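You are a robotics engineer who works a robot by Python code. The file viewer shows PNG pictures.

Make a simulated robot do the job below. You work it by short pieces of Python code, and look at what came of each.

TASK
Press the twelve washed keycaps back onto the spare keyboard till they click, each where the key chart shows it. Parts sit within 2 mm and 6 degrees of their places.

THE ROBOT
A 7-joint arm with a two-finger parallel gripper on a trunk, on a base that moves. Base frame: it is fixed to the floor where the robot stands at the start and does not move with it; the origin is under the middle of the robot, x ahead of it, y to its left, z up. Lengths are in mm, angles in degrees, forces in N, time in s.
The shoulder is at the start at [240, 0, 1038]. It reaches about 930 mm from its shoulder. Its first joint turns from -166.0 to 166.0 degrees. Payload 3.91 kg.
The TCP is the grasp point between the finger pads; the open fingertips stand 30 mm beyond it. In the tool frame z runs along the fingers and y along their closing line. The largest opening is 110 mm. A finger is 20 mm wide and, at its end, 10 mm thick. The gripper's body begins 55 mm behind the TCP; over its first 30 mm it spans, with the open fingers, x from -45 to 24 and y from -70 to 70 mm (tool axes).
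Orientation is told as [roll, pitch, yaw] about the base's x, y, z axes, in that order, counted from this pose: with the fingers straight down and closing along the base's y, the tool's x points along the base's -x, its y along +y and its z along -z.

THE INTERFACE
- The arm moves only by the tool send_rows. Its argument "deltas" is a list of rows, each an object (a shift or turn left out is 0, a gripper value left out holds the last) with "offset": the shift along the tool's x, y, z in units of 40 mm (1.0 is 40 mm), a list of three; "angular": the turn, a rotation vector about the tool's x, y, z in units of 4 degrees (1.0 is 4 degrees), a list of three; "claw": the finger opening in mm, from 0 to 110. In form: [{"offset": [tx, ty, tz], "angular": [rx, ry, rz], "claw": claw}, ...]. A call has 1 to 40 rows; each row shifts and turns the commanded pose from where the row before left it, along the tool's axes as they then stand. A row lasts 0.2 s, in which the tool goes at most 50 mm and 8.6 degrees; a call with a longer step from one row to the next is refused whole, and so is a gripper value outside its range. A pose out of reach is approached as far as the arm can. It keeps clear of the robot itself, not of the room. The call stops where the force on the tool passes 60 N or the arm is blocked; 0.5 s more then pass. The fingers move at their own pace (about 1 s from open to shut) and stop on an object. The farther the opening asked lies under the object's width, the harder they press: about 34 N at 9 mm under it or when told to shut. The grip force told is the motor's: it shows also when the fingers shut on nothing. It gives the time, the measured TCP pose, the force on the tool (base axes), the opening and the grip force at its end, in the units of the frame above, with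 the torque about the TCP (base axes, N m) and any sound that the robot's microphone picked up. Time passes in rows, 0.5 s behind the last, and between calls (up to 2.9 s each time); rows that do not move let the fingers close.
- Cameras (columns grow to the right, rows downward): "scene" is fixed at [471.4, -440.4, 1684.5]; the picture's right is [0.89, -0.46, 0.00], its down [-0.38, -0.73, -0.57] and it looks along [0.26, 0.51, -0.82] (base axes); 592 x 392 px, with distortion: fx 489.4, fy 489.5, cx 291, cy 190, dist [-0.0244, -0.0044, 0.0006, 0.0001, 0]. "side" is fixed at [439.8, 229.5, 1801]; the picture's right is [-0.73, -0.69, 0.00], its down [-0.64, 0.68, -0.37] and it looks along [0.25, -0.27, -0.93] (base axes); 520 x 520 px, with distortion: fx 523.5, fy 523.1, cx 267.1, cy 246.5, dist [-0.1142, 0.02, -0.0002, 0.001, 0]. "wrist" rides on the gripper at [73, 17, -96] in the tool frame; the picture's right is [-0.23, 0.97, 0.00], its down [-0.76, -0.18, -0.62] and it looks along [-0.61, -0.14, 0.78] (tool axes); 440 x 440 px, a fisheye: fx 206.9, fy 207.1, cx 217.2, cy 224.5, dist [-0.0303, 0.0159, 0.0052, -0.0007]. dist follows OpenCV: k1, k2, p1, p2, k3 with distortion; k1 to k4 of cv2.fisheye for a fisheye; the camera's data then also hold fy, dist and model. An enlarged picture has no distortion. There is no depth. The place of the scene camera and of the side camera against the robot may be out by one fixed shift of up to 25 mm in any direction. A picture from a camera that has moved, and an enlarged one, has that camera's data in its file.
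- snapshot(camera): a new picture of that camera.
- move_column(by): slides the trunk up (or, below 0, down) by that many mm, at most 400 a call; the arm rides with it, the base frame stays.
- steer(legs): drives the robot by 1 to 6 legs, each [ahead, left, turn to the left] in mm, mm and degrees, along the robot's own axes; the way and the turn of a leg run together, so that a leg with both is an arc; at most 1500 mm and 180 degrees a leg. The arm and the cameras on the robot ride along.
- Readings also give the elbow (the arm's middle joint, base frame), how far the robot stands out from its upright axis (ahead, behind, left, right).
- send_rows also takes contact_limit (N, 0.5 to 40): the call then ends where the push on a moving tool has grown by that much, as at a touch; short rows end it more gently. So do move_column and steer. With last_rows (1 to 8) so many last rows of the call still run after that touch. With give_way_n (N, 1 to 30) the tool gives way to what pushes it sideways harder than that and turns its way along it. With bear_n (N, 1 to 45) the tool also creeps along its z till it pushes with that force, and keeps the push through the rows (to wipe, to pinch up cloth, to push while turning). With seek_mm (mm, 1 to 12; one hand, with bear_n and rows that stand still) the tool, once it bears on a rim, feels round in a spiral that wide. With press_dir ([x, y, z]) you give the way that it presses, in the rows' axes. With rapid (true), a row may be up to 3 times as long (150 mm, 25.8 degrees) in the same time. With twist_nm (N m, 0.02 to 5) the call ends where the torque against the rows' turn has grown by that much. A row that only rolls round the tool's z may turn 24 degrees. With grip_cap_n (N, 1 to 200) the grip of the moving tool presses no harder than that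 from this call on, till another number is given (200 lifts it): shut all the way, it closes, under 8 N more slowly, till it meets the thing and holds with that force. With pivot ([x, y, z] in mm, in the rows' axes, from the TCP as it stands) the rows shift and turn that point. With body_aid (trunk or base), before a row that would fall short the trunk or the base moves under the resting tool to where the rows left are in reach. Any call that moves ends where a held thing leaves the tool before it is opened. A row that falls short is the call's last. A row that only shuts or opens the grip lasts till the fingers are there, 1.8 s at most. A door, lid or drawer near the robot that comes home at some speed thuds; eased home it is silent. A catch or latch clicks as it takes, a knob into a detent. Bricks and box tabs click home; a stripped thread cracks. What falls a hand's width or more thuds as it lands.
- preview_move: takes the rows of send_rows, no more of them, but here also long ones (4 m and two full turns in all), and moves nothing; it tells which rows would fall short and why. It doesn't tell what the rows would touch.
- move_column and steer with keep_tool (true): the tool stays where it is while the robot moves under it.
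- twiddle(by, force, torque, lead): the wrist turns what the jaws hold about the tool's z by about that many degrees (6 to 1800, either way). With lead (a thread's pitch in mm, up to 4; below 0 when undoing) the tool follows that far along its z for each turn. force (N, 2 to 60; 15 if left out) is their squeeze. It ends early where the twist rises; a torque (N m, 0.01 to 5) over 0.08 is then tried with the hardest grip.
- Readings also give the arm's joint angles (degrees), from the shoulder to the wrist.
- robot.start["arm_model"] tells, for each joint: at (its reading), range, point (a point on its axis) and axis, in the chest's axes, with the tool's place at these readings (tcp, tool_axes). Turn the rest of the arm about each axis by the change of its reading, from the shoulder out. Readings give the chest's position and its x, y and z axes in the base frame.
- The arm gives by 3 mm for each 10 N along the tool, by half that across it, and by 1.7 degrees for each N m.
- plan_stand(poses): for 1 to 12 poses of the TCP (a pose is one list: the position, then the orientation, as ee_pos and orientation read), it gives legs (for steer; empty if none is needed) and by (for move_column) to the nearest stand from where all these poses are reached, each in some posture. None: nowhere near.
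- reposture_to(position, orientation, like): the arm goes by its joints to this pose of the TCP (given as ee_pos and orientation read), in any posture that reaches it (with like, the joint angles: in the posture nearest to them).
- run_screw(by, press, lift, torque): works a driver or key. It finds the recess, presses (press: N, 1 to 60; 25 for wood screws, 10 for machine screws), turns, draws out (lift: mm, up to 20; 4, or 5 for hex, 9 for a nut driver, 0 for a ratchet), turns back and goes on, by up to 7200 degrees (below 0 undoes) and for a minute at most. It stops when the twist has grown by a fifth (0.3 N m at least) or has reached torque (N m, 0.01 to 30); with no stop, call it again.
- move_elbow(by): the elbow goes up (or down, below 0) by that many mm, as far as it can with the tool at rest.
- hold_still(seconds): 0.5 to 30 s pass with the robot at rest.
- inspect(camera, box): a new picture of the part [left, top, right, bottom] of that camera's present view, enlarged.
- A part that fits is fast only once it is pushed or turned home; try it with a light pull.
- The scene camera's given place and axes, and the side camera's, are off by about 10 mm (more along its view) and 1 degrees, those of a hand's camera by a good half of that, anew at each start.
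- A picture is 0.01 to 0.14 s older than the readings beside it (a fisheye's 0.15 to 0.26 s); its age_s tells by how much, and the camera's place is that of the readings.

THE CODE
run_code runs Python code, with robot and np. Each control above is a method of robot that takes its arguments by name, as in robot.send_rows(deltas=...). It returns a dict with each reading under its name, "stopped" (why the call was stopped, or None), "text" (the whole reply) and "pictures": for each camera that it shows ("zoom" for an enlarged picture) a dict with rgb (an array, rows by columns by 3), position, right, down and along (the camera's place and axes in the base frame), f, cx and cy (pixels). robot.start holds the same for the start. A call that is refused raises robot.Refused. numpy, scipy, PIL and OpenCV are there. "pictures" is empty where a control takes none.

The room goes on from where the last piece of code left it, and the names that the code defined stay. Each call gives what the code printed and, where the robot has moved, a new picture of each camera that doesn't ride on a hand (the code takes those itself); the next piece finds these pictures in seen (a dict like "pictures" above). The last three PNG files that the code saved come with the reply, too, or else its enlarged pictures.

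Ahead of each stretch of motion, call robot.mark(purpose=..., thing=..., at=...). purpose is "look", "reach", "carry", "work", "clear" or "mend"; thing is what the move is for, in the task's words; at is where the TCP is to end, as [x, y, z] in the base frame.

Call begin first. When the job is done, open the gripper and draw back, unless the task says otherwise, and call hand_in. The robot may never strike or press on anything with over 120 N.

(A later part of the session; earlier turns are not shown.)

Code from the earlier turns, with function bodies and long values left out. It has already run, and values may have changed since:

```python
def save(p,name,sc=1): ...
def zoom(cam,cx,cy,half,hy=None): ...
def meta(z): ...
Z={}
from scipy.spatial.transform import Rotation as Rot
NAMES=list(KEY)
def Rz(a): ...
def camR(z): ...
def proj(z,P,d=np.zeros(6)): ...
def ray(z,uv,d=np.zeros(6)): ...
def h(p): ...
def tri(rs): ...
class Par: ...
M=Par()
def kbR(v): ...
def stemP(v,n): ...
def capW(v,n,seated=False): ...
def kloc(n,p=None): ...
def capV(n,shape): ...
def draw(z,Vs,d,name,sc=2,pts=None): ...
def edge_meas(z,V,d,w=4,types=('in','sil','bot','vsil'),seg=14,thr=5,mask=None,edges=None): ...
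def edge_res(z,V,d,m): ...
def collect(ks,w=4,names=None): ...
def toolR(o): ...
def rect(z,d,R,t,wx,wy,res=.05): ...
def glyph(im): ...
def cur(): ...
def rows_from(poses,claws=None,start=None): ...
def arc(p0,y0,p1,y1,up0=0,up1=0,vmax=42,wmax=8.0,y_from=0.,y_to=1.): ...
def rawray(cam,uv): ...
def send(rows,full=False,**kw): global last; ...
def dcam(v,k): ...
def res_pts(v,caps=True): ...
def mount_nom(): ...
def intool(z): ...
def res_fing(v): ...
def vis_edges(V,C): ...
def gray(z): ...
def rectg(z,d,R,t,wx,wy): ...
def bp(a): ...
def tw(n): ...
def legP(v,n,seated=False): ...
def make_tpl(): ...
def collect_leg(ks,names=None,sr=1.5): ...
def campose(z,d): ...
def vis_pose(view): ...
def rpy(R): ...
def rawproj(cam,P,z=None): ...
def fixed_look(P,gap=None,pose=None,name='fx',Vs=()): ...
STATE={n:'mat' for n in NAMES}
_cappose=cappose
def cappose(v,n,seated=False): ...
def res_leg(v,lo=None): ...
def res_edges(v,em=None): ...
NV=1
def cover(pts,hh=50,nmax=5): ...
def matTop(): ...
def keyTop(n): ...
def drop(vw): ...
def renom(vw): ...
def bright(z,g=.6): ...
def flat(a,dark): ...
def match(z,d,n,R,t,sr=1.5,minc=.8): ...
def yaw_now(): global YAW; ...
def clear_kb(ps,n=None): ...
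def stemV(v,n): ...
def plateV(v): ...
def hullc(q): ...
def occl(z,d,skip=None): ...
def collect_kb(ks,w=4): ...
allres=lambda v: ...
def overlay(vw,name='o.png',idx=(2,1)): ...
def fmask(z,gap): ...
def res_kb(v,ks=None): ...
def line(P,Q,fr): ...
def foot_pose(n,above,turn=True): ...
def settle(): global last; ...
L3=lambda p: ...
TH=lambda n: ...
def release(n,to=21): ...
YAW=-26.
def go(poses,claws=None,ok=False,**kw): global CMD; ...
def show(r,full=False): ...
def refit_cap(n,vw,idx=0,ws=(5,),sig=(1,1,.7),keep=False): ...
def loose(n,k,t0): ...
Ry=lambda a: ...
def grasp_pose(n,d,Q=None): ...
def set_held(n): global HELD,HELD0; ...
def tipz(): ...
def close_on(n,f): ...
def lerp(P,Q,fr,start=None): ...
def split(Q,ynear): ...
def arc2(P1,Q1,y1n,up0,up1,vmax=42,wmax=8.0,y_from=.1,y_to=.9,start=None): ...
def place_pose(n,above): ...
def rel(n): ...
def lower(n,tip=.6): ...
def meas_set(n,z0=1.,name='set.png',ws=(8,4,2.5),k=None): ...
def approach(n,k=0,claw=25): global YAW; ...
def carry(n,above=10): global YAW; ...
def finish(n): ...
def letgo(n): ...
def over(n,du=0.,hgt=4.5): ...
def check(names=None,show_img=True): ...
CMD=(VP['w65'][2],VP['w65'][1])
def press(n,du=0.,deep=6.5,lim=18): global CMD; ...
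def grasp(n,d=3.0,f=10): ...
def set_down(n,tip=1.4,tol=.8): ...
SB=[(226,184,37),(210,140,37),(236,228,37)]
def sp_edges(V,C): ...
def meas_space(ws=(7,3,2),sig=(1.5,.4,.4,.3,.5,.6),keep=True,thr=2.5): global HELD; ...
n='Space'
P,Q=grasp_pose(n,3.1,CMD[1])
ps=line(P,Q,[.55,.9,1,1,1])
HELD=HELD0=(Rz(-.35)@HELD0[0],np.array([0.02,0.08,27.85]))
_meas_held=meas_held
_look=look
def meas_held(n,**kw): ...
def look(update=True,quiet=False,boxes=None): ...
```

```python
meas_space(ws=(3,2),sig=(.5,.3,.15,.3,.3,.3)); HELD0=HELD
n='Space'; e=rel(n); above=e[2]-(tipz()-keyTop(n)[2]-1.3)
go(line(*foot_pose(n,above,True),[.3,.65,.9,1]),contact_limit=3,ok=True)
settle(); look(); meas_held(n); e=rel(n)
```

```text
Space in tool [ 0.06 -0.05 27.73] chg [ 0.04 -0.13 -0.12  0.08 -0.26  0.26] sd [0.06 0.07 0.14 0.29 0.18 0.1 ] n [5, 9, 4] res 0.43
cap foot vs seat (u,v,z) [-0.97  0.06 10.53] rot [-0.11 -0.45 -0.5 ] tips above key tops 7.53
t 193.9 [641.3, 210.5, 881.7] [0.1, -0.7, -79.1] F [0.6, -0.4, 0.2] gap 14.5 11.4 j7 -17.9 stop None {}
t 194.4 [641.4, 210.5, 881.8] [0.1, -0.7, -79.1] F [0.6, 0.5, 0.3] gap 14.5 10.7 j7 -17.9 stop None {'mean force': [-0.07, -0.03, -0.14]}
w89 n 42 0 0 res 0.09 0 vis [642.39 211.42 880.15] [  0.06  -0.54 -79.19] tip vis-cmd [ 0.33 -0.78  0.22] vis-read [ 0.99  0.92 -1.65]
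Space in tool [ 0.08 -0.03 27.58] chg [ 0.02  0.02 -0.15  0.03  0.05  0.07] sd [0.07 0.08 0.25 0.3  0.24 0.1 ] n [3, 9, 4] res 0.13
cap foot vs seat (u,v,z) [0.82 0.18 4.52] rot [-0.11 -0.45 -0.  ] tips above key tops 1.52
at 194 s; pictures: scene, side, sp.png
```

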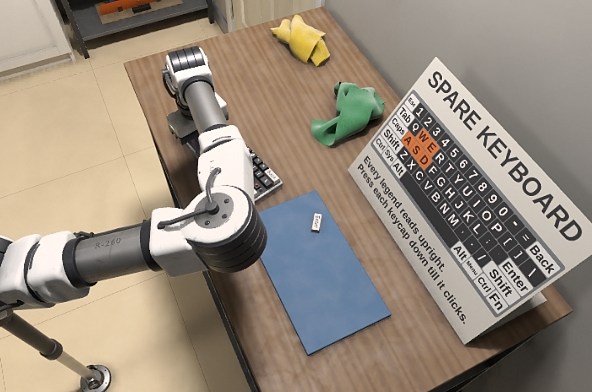

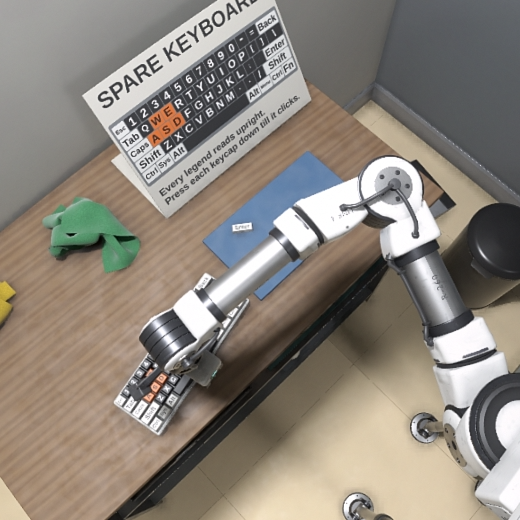

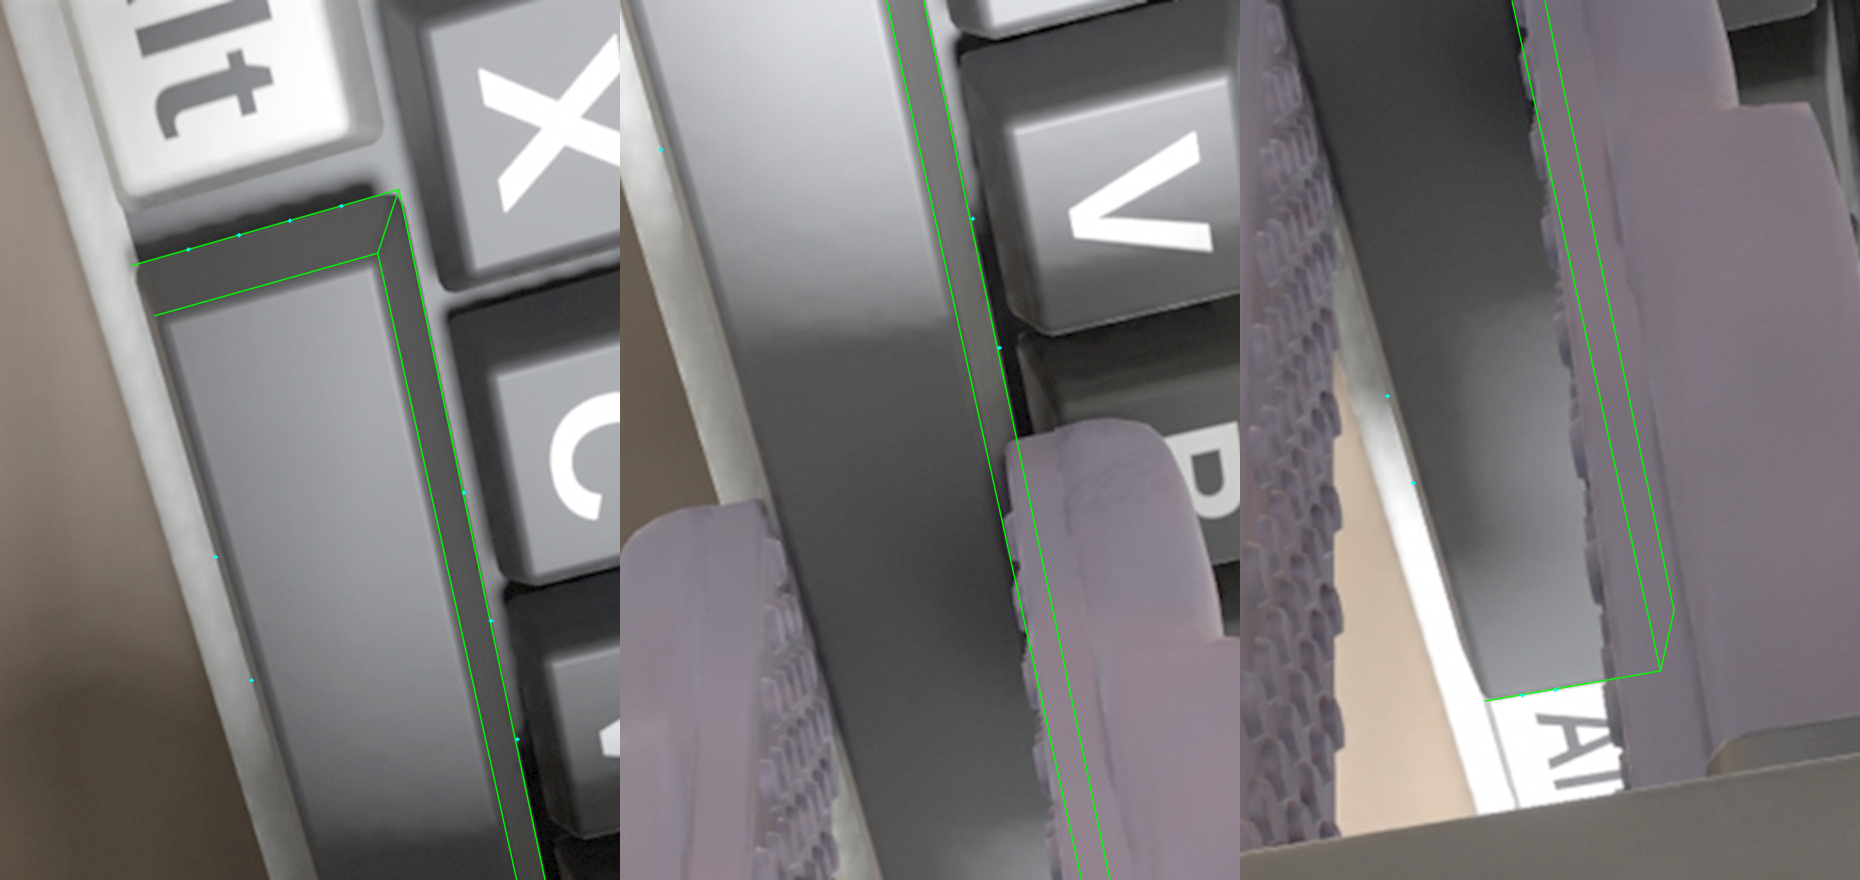

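```python
T=(CMD[0]+kbR(M.v)@[-.55,0,-.2],CMD[1])
robot.mark(purpose='clear',thing=TH(n),at=L3(T[0]))
go([T,T],[None,19.5]); STATE[n]='set'; look()
def space_on(z0):
    global HELD,HELD0
    Rk,t=_cappose(M.v,'Space',True); HELD0=(CMD[1].T@Rk,CMD[1].T@(t+[0,0,z0]-CMD[0]))
    meas_space(ws=(6,3,2),sig=(.4,.4,1.5,1,1.5,.8)); return rel('Space')
e=space_on(1.2)
```

```text
t 195.7 [642.3, 211.2, 880.9] [0.1, -0.7, -79.1] F [-0.5, 0.7, -0.2] gap 24.2 0.0 j7 -17.9 stop None {}
w90 n 40 0 0 res 0.08 0 vis [642.64 211.98 879.57] [  0.06  -0.55 -79.19] tip vis-cmd [ 0.36  0.02 -0.38] vis-read [ 0.34  0.78 -1.33]
Space in tool [ 0.5  -0.67 30.64] chg [ 0.15 -0.08  0.17 -0.23 -0.5   0.36] sd [0.1  0.14 0.52 0.85 0.47 0.11] n [7, 9, 8] res 0.23
cap foot vs seat (u,v,z) [-0.08 -0.04  1.03] rot [ 0.23 -0.5  -0.36] tips above key tops 0.94
at 196 s; pictures: scene, side, sp.png
```

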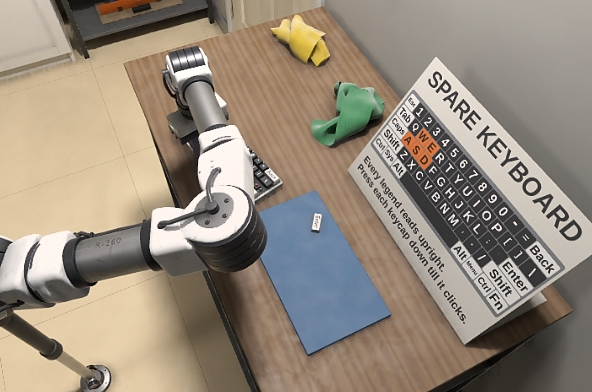

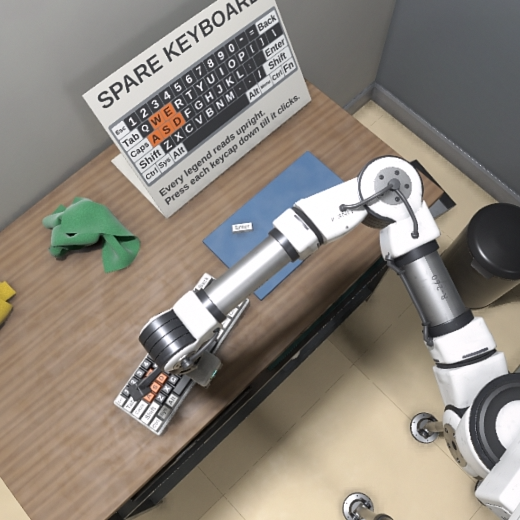

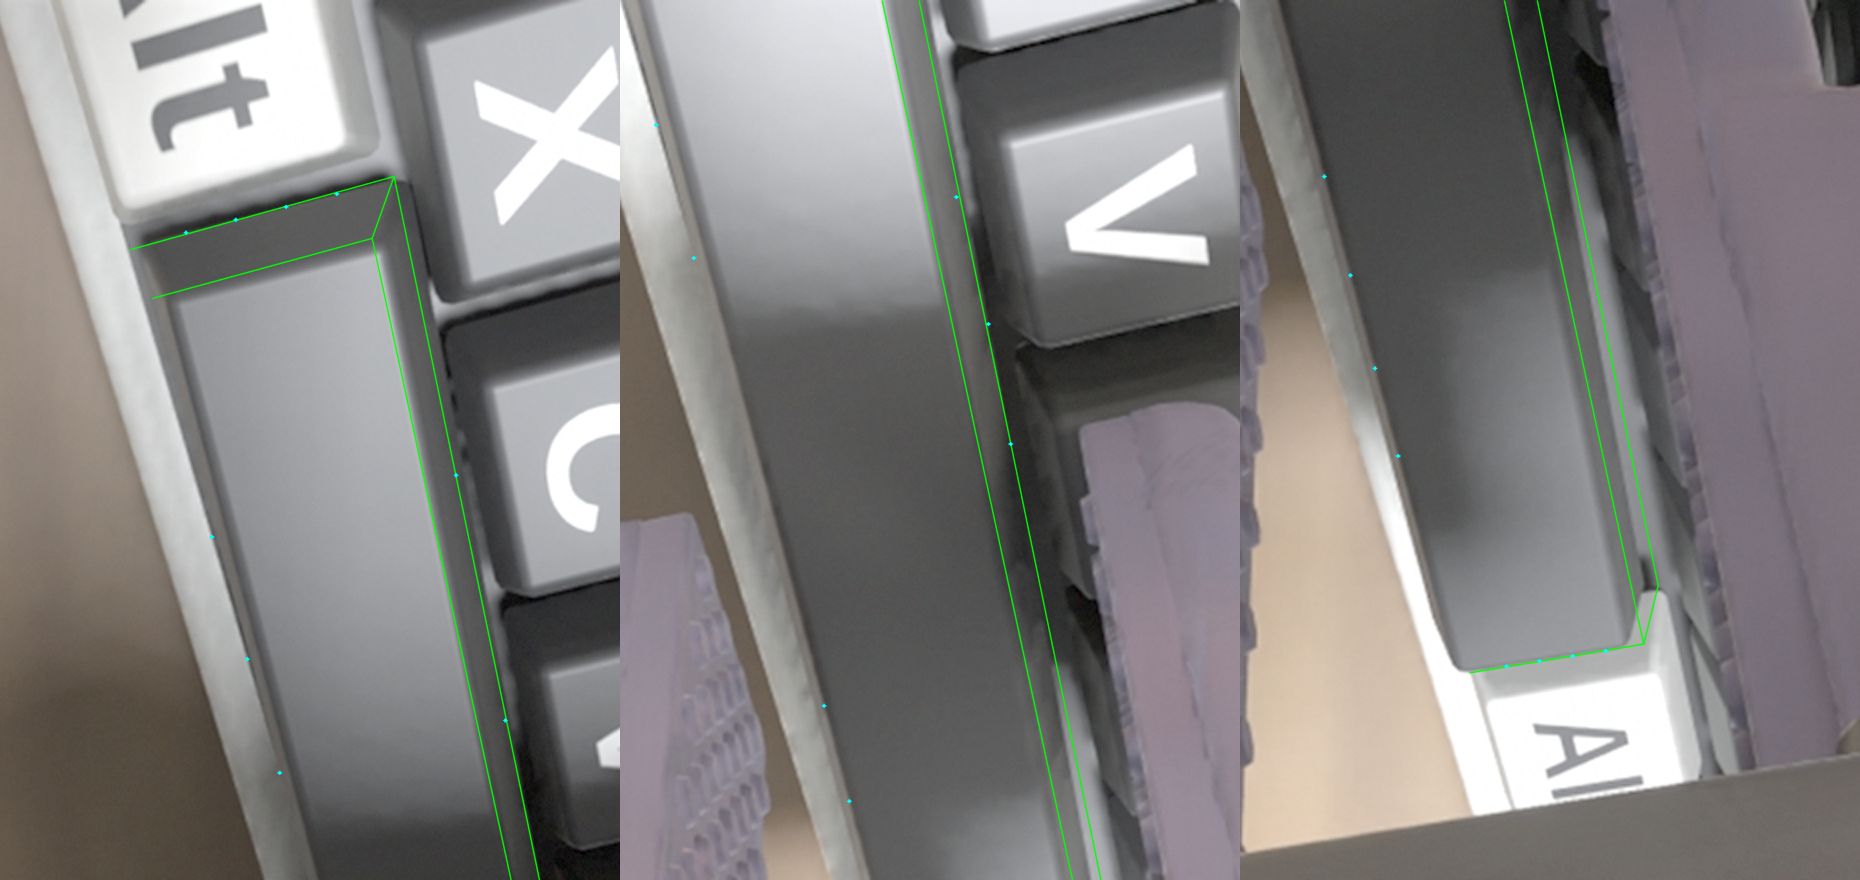

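```python
over('Space'); r=press('Space'); print(r['text'][-200:])
e=space_on(0)
```

```text
t 197.2 [642.1, 211.7, 885.3] [0.0, -0.1, -78.6] F [0.3, -0.8, -0.2] gap 0.0 0.1 j7 -18.6 stop None {}
w91 n 43 0 0 res 0.09 0 vis [642.27 212.13 883.06] [  0.03  -0.03 -79.13] tip vis-cmd [0.2  0.19 0.02] vis-read [ 0.17  0.43 -2.24]
t 198.9 [641.1, 211.0, 880.0] [0.1, -0.1, -78.6] F [-0.4, -1.0, 16.5] gap 0.0 0.0 j7 -18.3 stop None {'heard': 'snap'}
w92 n 42 0 0 res 0.08 0 vis [641.67 212.21 879.27] [  0.29   0.02 -78.69] tip vis-cmd [-0.26  0.32  7.23] vis-read [ 0.57  1.21 -0.73]
tips above key tops 0.73 lateral [-0.36 -0.21]
ading: [1.6, -0.6, -0.2]
stands out: [700.0, 340.0, 340.0, 340.0]
chest position: [139.7, -0.1, 1041.0]
chest axes: [[1.0, -0.0001, 0.0011], [0.0001, 1.0, 0.0005], [-0.0011, -0.0005, 1.0]]
heard: snap
Space in tool [-0.37  0.49 25.78] chg [-0.01  0.26  1.49 -0.36 -0.59  0.68] sd [0.4  0.22 0.92 0.95 1.33 0.39] n [3, 6, 0] res 0.38
cap foot vs seat (u,v,z) [ 0.09  0.32 -1.49] rot [ 0.36 -0.58 -0.69] tips above key tops -6.36
at 199 s; pictures: scene, side, sp.png
```

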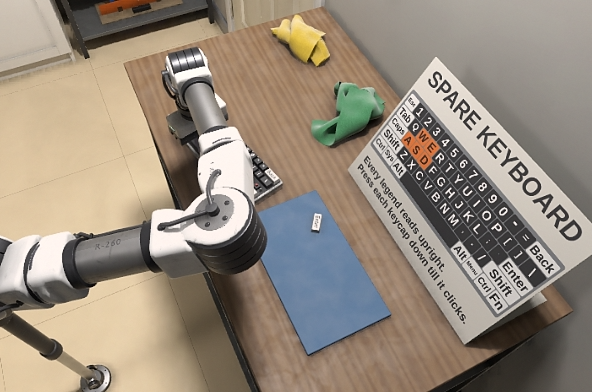

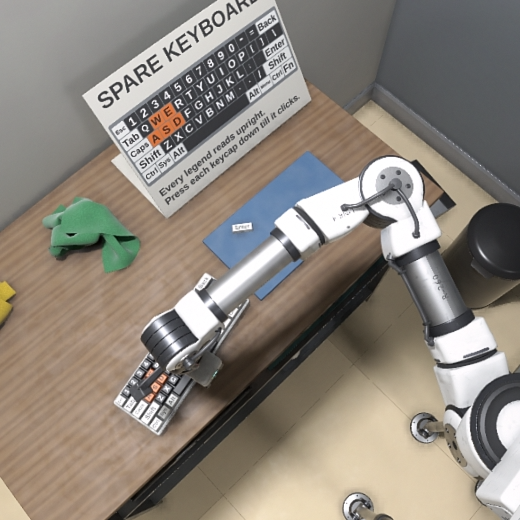

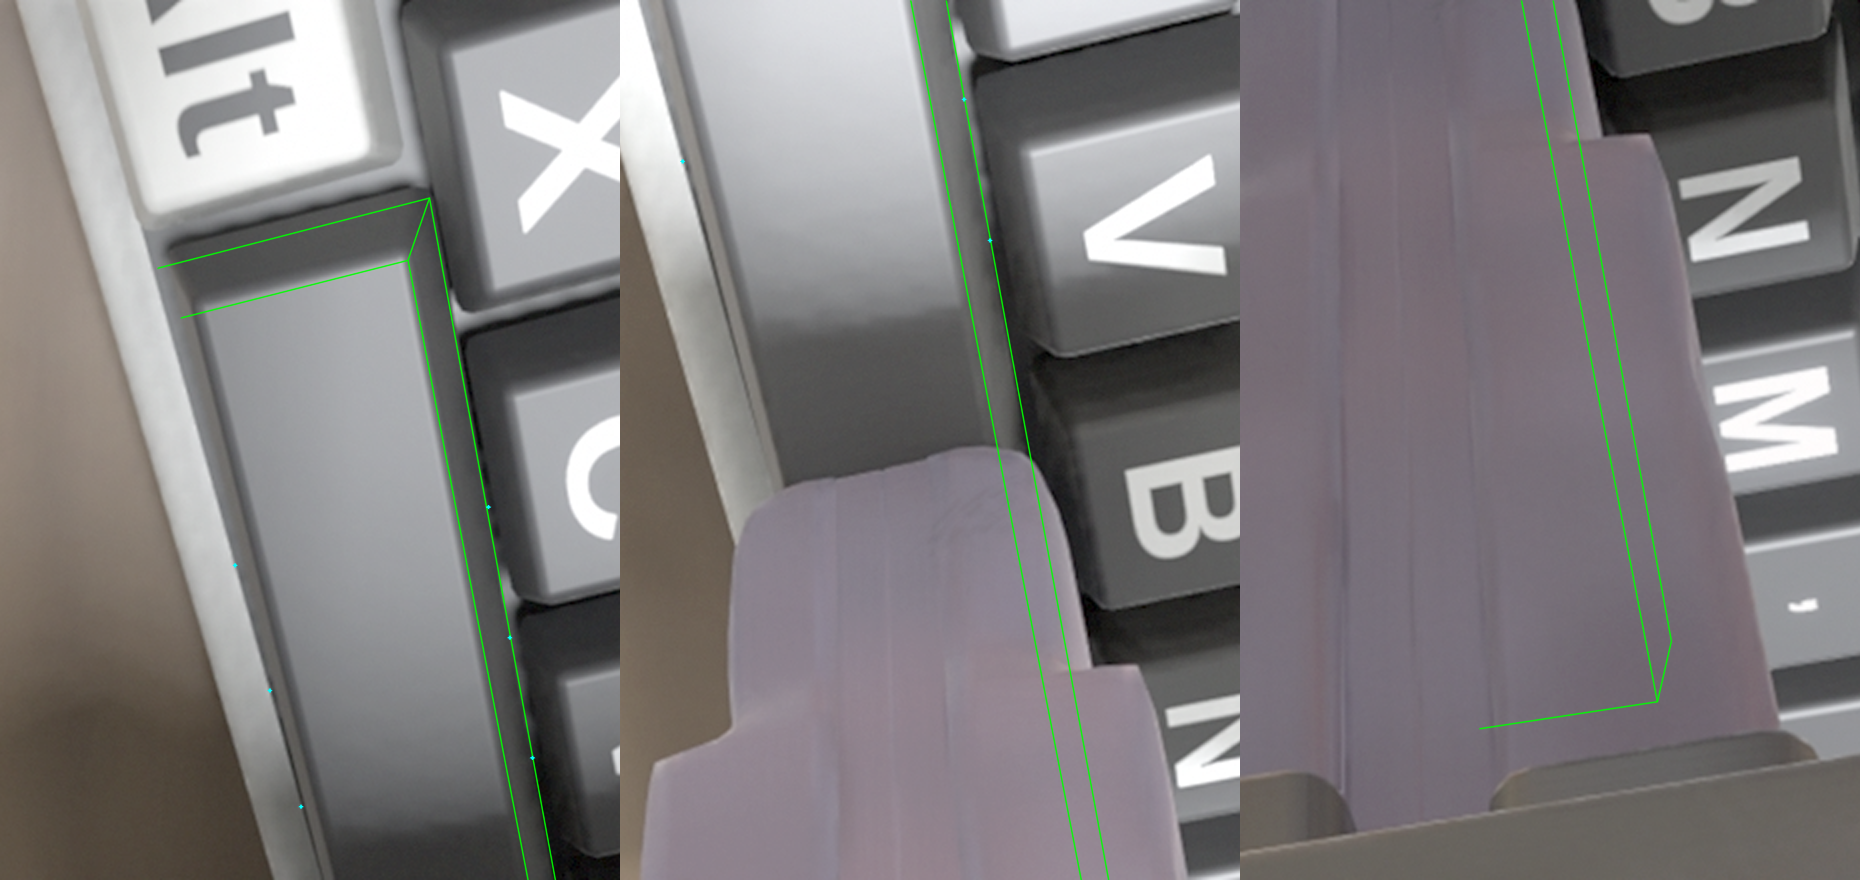

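```python
STATE['Space']='on'
approach('Enter',0,27); assert grasp('Enter',3.0,12)
zs=check(show_img=False)
zc=zoom('scene',215,160,50)
draw(zs['s'][2],[capW(M.v,'Space')],M.v['s'],'a.png'); draw(zc,[capW(M.v,'Space')],M.v['c'],'b.png')
```

```text
12 every row is in reach min clear 37.26057730832464
t 201.8 [772.0, -43.2, 866.8] [-0.1, -0.1, -129.2] F [0.2, 0.2, -0.6] gap 27.1 0.0 j7 -8.9 stop None {}
t 202.3 [772.2, -43.2, 866.6] [-0.1, -0.1, -129.1] F [0.6, -0.6, -0.3] gap 27.1 0.1 j7 -8.9 stop None {'mean force': [-0.29, 0.2, 0.01]}
w93 n 27 3 16 res 0.06 0.11 vis [772.86 -43.54 865.83] [  -0.01    0.09 -129.15] tip vis-cmd [-1.21 -1.05 -0.85] vis-read [ 0.66 -0.34 -0.77]
Enter seen vs model [-0.01 -0.03 -0.12] 21
t 204.7 [774.0, -43.1, 862.9] [-0.1, -0.1, -129.1] F [-0.3, 0.5, 0.2] gap 14.5 9.9 j7 -8.9 stop None {'mean force': [0.21, 0.18, -0.07]}
t 205.2 [774.0, -43.1, 862.9] [-0.1, -0.1, -129.1] F [-0.5, 0.1, 0.3] gap 14.5 10.0 j7 -8.9 stop None {'mean force': [-0.11, 0.09, -0.14]}
w94 n 26 1 23 res 0.07 0.06 vis [774.   -42.75 862.78] [   0.02    0.01 -129.14] tip vis-cmd [-0.08 -0.31  0.59] vis-read [ 0.    0.35 -0.12]
depth 2.41
Enter in tool [ 0.05 -0.07 28.23] rot [-0.08 -0.44  0.11] n 12 res 0.68 leg (array([ 0.03, -0.02]), 0.98)
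fixed keys 49 [ 0.04 -0.02 -0.06] [0.03 0.02 0.12]
Esc [-0.18  0.04  0.24]
Back [-0.09  0.14 -0.05]
Tab [-0.2   0.08  0.23]
W [-0.1   0.12  0.14]
E [-0.18  0.01  0.11]
Caps [-0.08  0.13  0.21]
A [-0.27  0.11  0.15]
S [-0.15  0.08  0.11]
D [-0.06  0.13  0.04]
Shift [-0.2   0.    0.17]
at 205 s; pictures: scene, side, held.png, a.png, b.png
```

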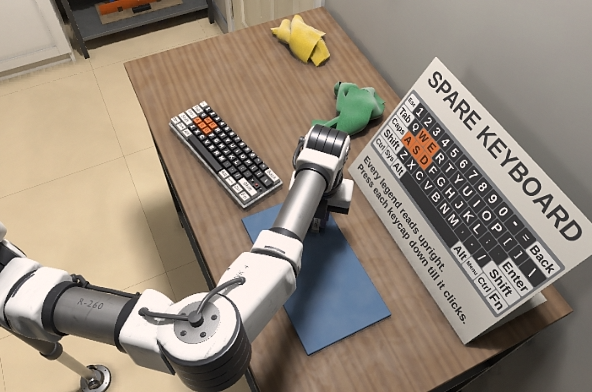

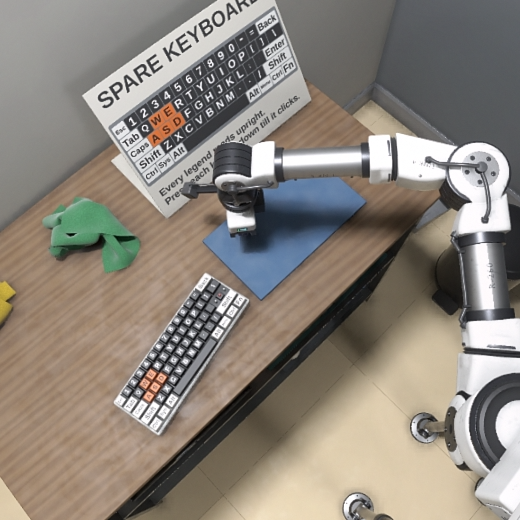

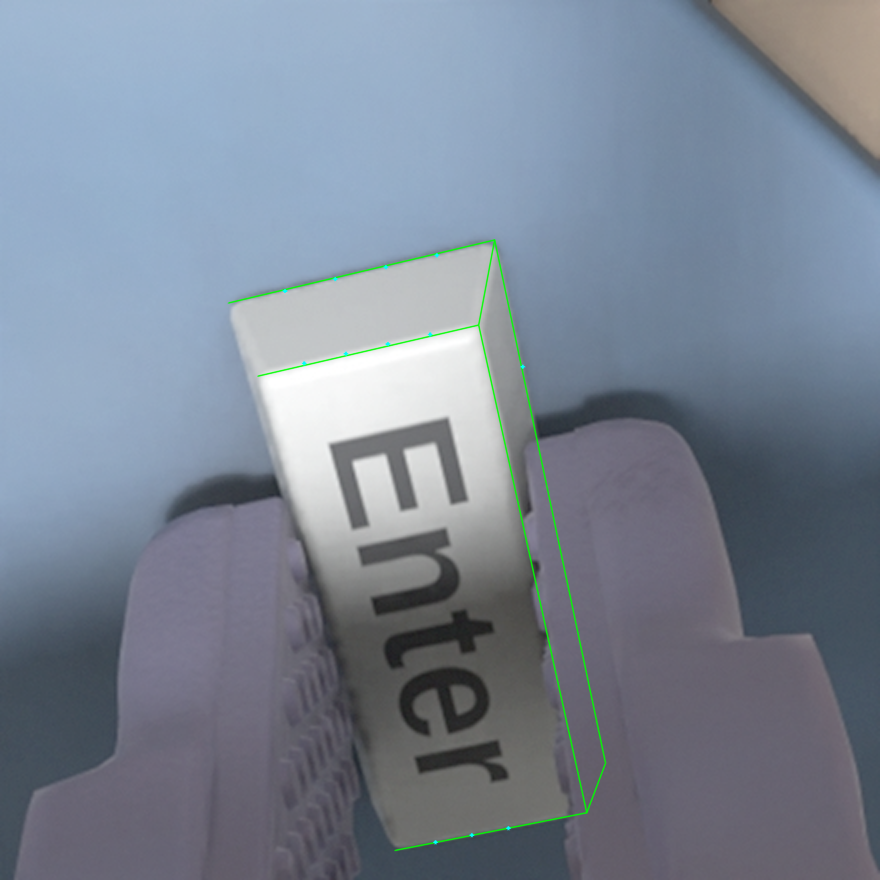

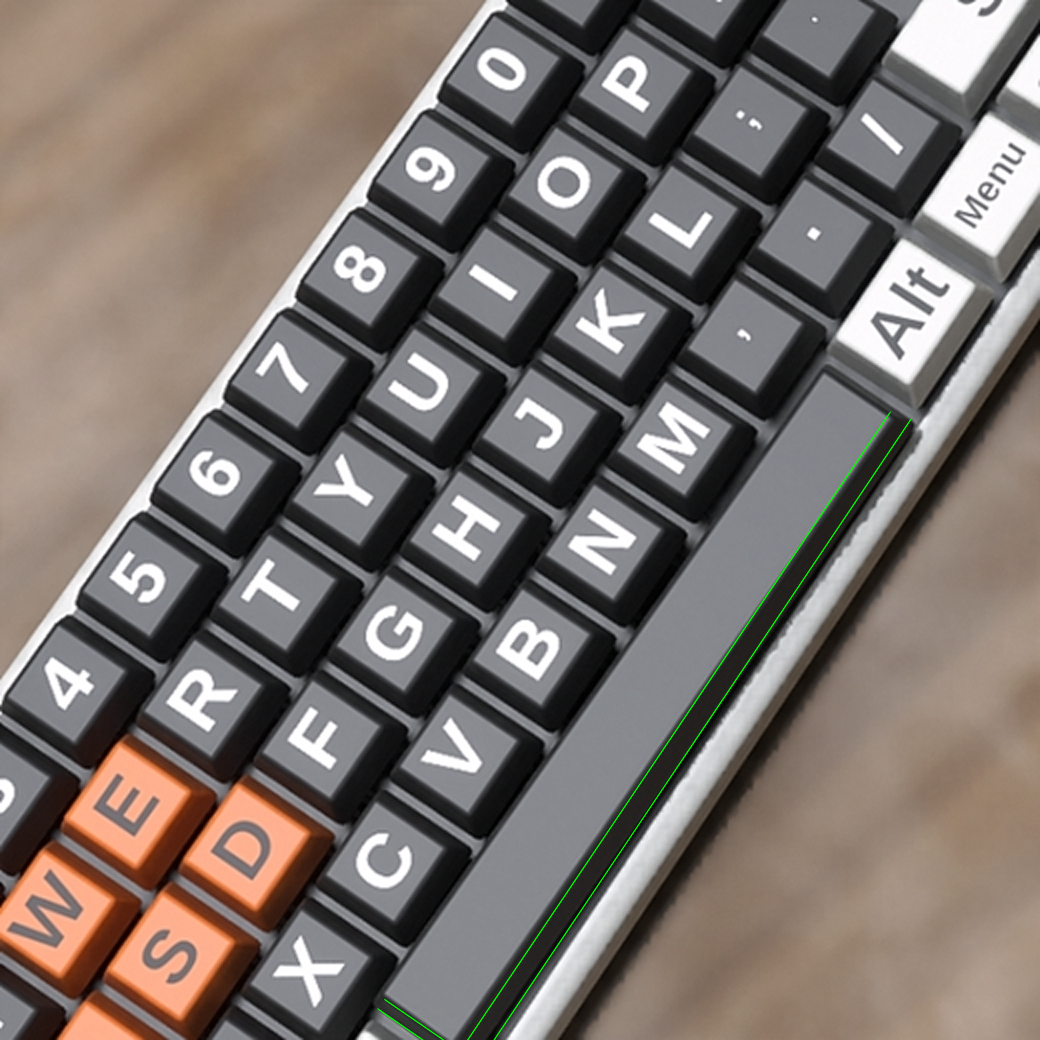

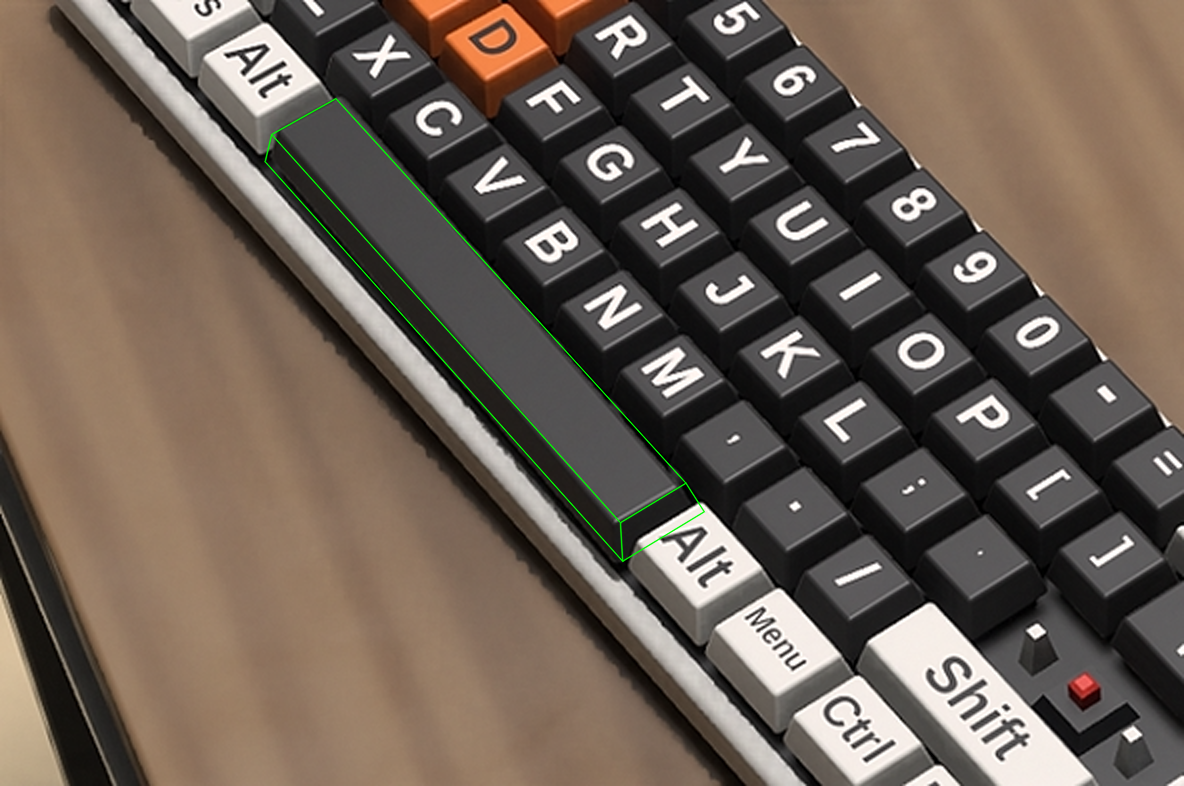

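```python
e=carry('Enter'); assert abs(e[:2]).max()<3
set_down('Enter',1.5); finish('Enter')
```

```text
12 every row is in reach clear [89.3  89.19 86.53] [34.9  21.01  6.22  0.61]
t 208.1 [704.5, 88.3, 887.3] [-0.2, 0.0, -79.1] F [0.6, -0.3, -0.7] gap 14.5 10.4 j7 -36.8 stop None {}
t 208.6 [704.7, 88.1, 887.4] [-0.2, 0.0, -79.2] F [0.7, 0.0, 0.3] gap 14.5 9.9 j7 -36.7 stop None {'mean force': [-0.05, 0.14, 0.42]}
w95 n 38 1 0 res 0.1 0 vis [704.51  88.3  885.58] [ -0.02   0.12 -79.17] tip vis-cmd [-0.33  0.21 -0.66] vis-read [-0.19  0.2  -1.82]
Enter in tool [ 0.13 -0.06 28.16] rot [-0.1  -0.57  0.15] n 12 res 0.46 leg (array([ 0.06, -0.03]), 0.98)
cap foot vs seat (u,v,z) [-0.27 -0.25  9.41] rot [-0.01 -0.42  0.  ] tips above key tops 6.9
cap foot vs seat (u,v,z) [-0.27 -0.25  9.41] rot [-0.01 -0.42  0.  ] tips above key tops 6.9
t 209.5 [704.9, 87.7, 882.4] [-0.2, 0.0, -79.2] F [0.6, -0.3, 0.0] gap 14.5 10.5 j7 -36.8 stop None {}
t 210.0 [704.8, 87.8, 882.4] [-0.2, 0.0, -79.2] F [1.0, 0.1, -0.2] gap 14.5 9.7 j7 -36.8 stop None {'mean force': [-0.22, -0.26, -0.03]}
w96 n 34 1 0 res 0.07 0 vis [705.54  87.84 880.86] [  0.     0.09 -79.17] tip vis-cmd [ 0.75 -0.25  0.68] vis-read [ 0.74  0.04 -1.54]
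Enter in tool [ 0.13 -0.06 28.14] rot [-0.1  -0.43  0.13] n 12 res 0.41 leg (array([ 0.05, -0.03]), 0.98)
cap foot vs seat (u,v,z) [0.38 0.68 4.71] rot [ 0.   -0.32  0.02] tips above key tops 2.19
t 210.8 [704.8, 87.8, 882.4] [-0.2, 0.0, -79.2] F [0.5, 1.0, 0.6] gap 19.6 0.0 j7 -36.8 stop None {'mean force': [-0.24, 0.29, -0.18]}
w97 n 34 1 0 res 0.11 0 vis [705.55  87.82 880.78] [ -0.02   0.16 -79.15] tip vis-cmd [-0.01  0.01 -0.08] vis-read [ 0.75  0.02 -1.62]
Enter on stem: u,v,z [-0.09 -0.07  1.16] rot [ 0.08 -0.47  0.11] n 12 leg 0.99
t 212.3 [704.3, 87.7, 883.8] [-0.1, 0.0, -79.1] F [0.0, 0.6, -0.1] gap 0.3 0.3 j7 -36.7 stop None {}
w98 n 40 1 0 res 0.09 0 vis [704.45  88.34 882.94] [ -0.03   0.14 -79.13] tip vis-cmd [-0.31  0.22 -0.23] vis-read [ 0.15  0.64 -0.86]
t 213.9 [703.3, 88.4, 880.1] [0.2, 0.0, -79.1] F [-0.6, -1.7, 15.5] gap 0.3 13.5 j7 -36.6 stop None {'heard': 'snap'}
w99 n 32 2 0 res 0.08 0 vis [704.58  88.34 879.25] [  0.19   0.02 -79.14] tip vis-cmd [-0.05  0.17  7.09] vis-read [ 1.28 -0.06 -0.85]
tips above key tops 0.59 lateral [-0.18 -0.02]
at 214 s; pictures: scene, side, held.png, set.png
```

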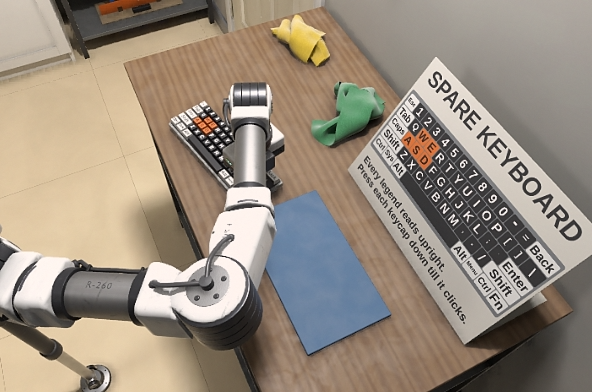

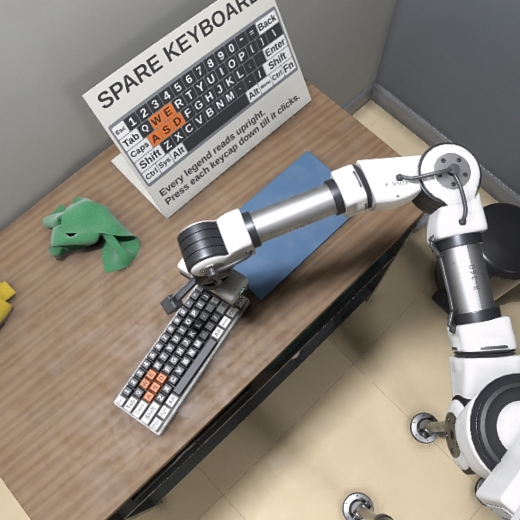

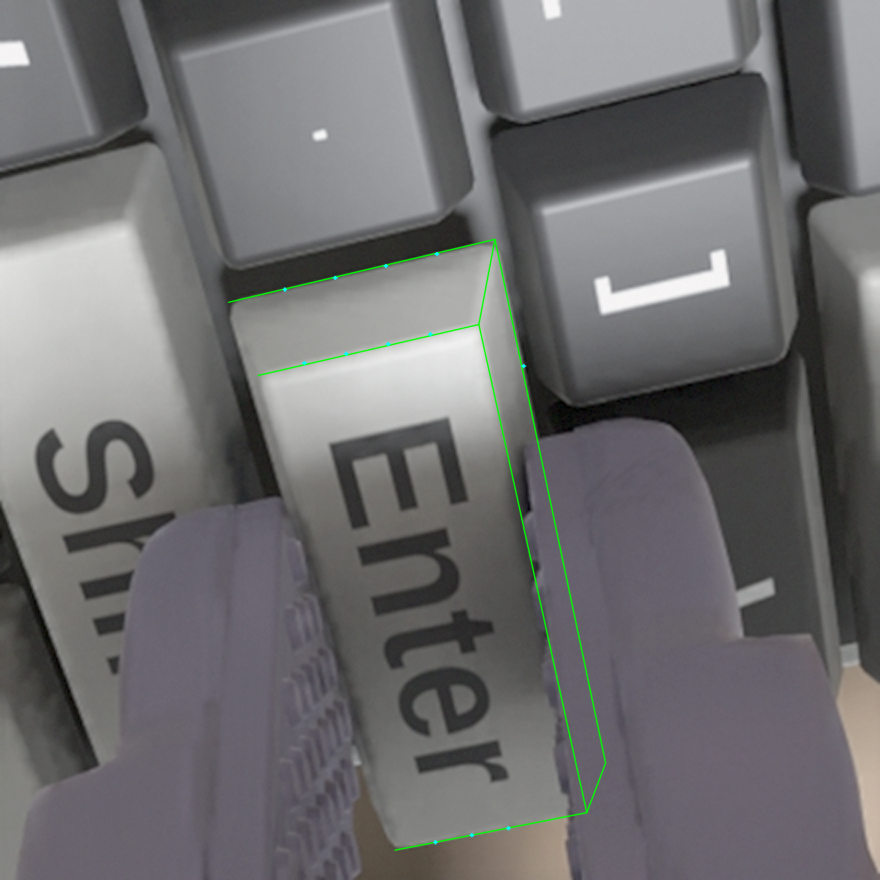

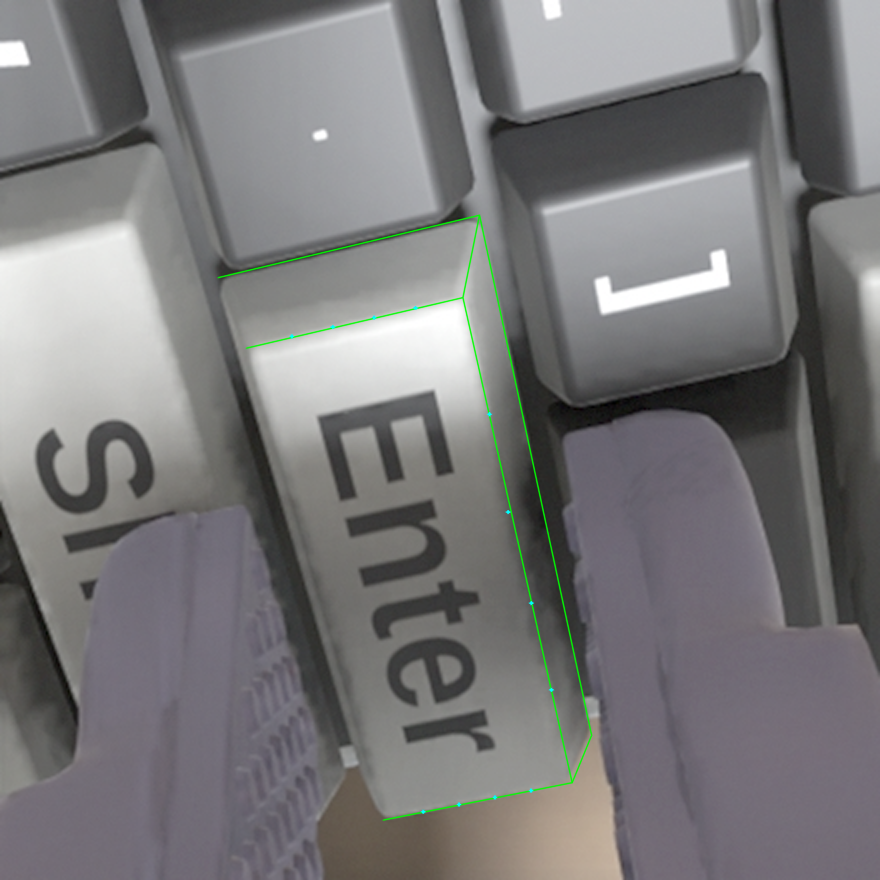

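```python
P=np.array([720,-90,1000.]); ps=arc2(P,CMD[1],YAW,70,-10)
robot.mark(purpose='clear',thing='spare keyboard',at=L3(P))
go(ps,[None,None]+[110]*(len(ps)-2),grip_cap_n=200); settle()
zs=check(show_img=False)
Rk=kbR(M.v)
za=robot.inspect(camera='side',box=[100,265,270,440])['pictures']['zoom']
c=M.v['kb'][:3]+[0,0,5]
parts=[rect(z,M.v['s'],Rk,c+Rk[:,0]*u,52,54,.2) for z,u in((zs['s'][0],-104),(zs['s'][2],0),(zs['s'][1],104))]
save(np.hstack(parts),'final.png')
# space bar and yaw of each cap from both fixed cameras
zc=zoom('scene',215,160,50); zsd=zoom('side',196,366,44)
for n in NAMES:
    views=[(zsd,'s'),(zc,'c')] if n=='Space' else [(z,c_) for c_ in 'sc' for z in zs[c_][:2]]
    _,t=_cappose(M.v,n,True); H=Par(); H.add('x',np.zeros(6),[1,1,1,.5,1,3])
    VV=lambda v:capV(n,M.v['shape'])@(Rk@Rot.from_rotvec(np.radians(v['x'][3:])).as_matrix()).T+t+Rk@v['x'][:3]
    for w in(3.5,2):
        ms=[edge_meas(z,VV(H.v),M.v[c_],w=w,thr=4,edges=[(i,(i+1)%4,'in') for i in range(4)]) for z,c_ in views]
        H.solve(lambda v:np.concatenate([edge_res(z,VV(v),M.v[c_],m)/.8 for (z,c_),m in zip(views,ms) if len(m)]),['x'])
    print(n,'edge fit',H.v['x'])
save(robot.inspect(camera='scene',box=[160,95,300,215])['pictures']['zoom'],'final2.png',2)
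```

```text
t 216.3 [720.2, -89.6, 1000.6] [0.1, 0.1, -79.1] F [-0.2, 0.2, -0.1] gap 110.0 0.1 j7 -61.6 stop None {}
t 216.8 [720.2, -89.5, 1000.3] [0.1, 0.0, -79.1] F [-0.5, 0.4, -0.4] gap 110.0 0.1 j7 -61.6 stop None {'mean force': [-0.48, 0.39, 0.08]}
fixed keys 49 [ 0.04 -0.02 -0.06] [0.03 0.02 0.12]
Esc [-0.18  0.03  0.24]
Tab [-0.2   0.08  0.23]
W [-0.1   0.12  0.14]
E [-0.18  0.01  0.1 ]
Caps [-0.08  0.12  0.21]
A [-0.27  0.11  0.15]
S [-0.15  0.07  0.1 ]
D [-0.06  0.13  0.05]
Enter [ 0.01  0.07 -0.09]
Shift [-0.2   0.    0.17]
Esc edge fit [-0.1  -0.13  0.17 -0.1  -0.02  0.01]
Back edge fit [ 0.02  0.08 -0.49 -0.15  1.01 -0.47]
Tab edge fit [-0.11  0.06  0.18  0.06  0.02  0.19]
W edge fit [-0.11  0.08  0.13 -0.01 -0.09  0.01]
E edge fit [-0.06  0.09  0.12 -0.02 -0.1  -0.12]
Caps edge fit [-0.12  0.07  0.14  0.07  0.05 -0.4 ]
A edge fit [-0.08  0.08  0.15 -0.   -0.13 -0.18]
S edge fit [-0.1   0.08  0.1   0.   -0.11 -0.08]
D edge fit [-0.07  0.08  0.07 -0.   -0.09 -0.18]
Enter edge fit [-0.04  0.19 -0.36  0.04  0.4   0.12]
Shift edge fit [-0.13  0.06  0.09  0.07  0.05 -0.12]
Space edge fit [-0.6   0.42 -0.36 -0.52  0.19 -0.84]
at 217 s; pictures: scene, side, final.png, final2.png
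```

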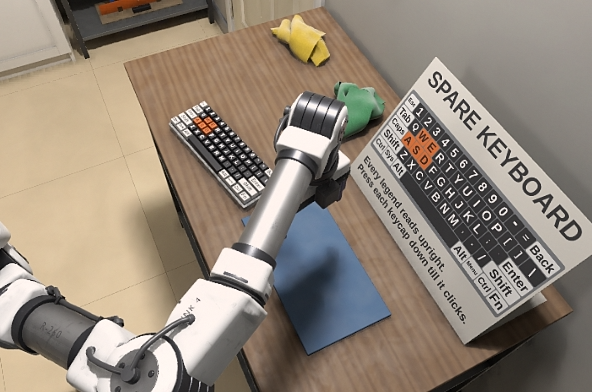

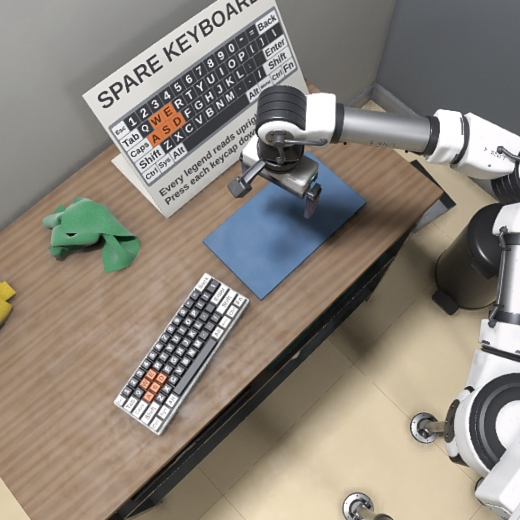

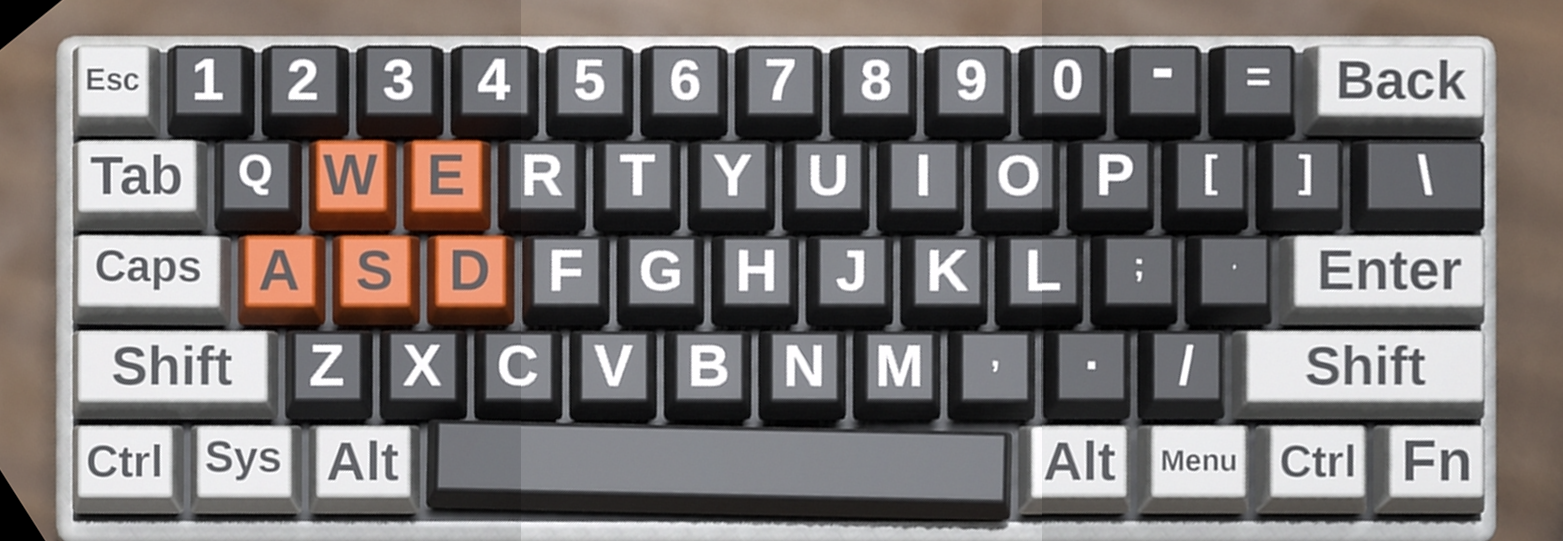

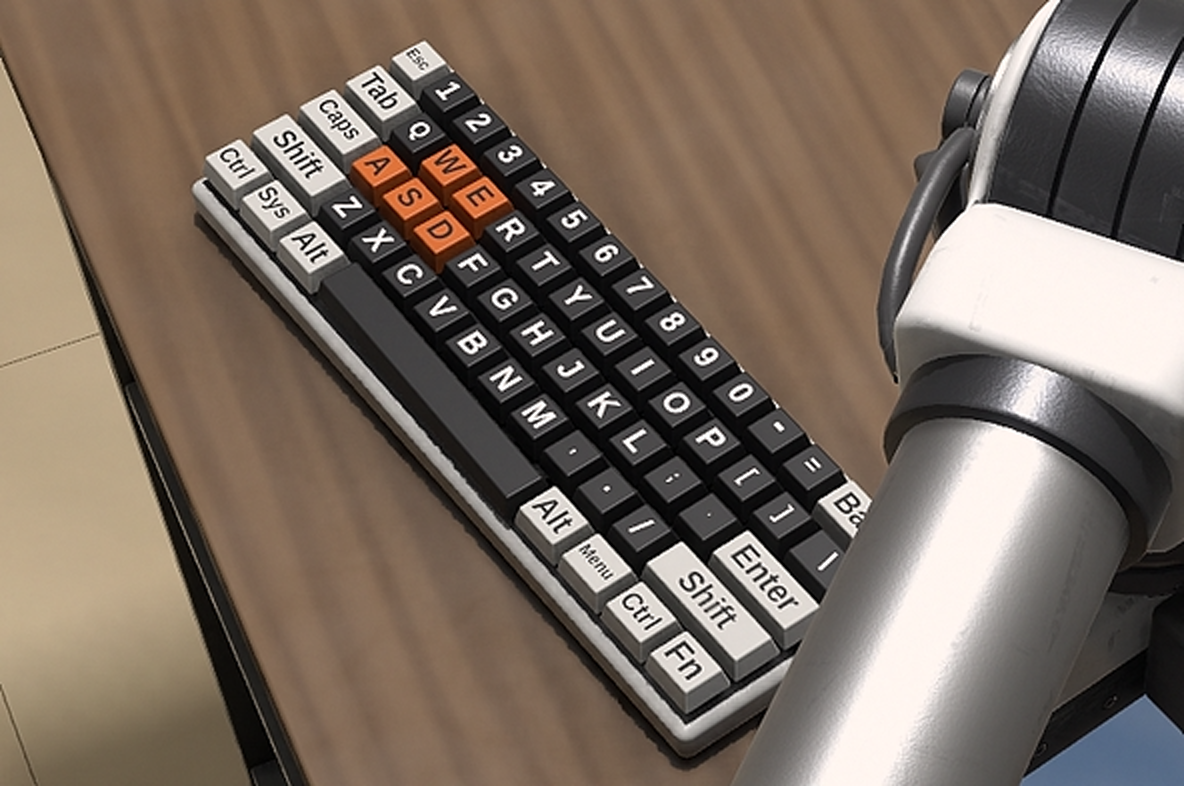

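Request:
hand_in()

```text
Handed in.
```

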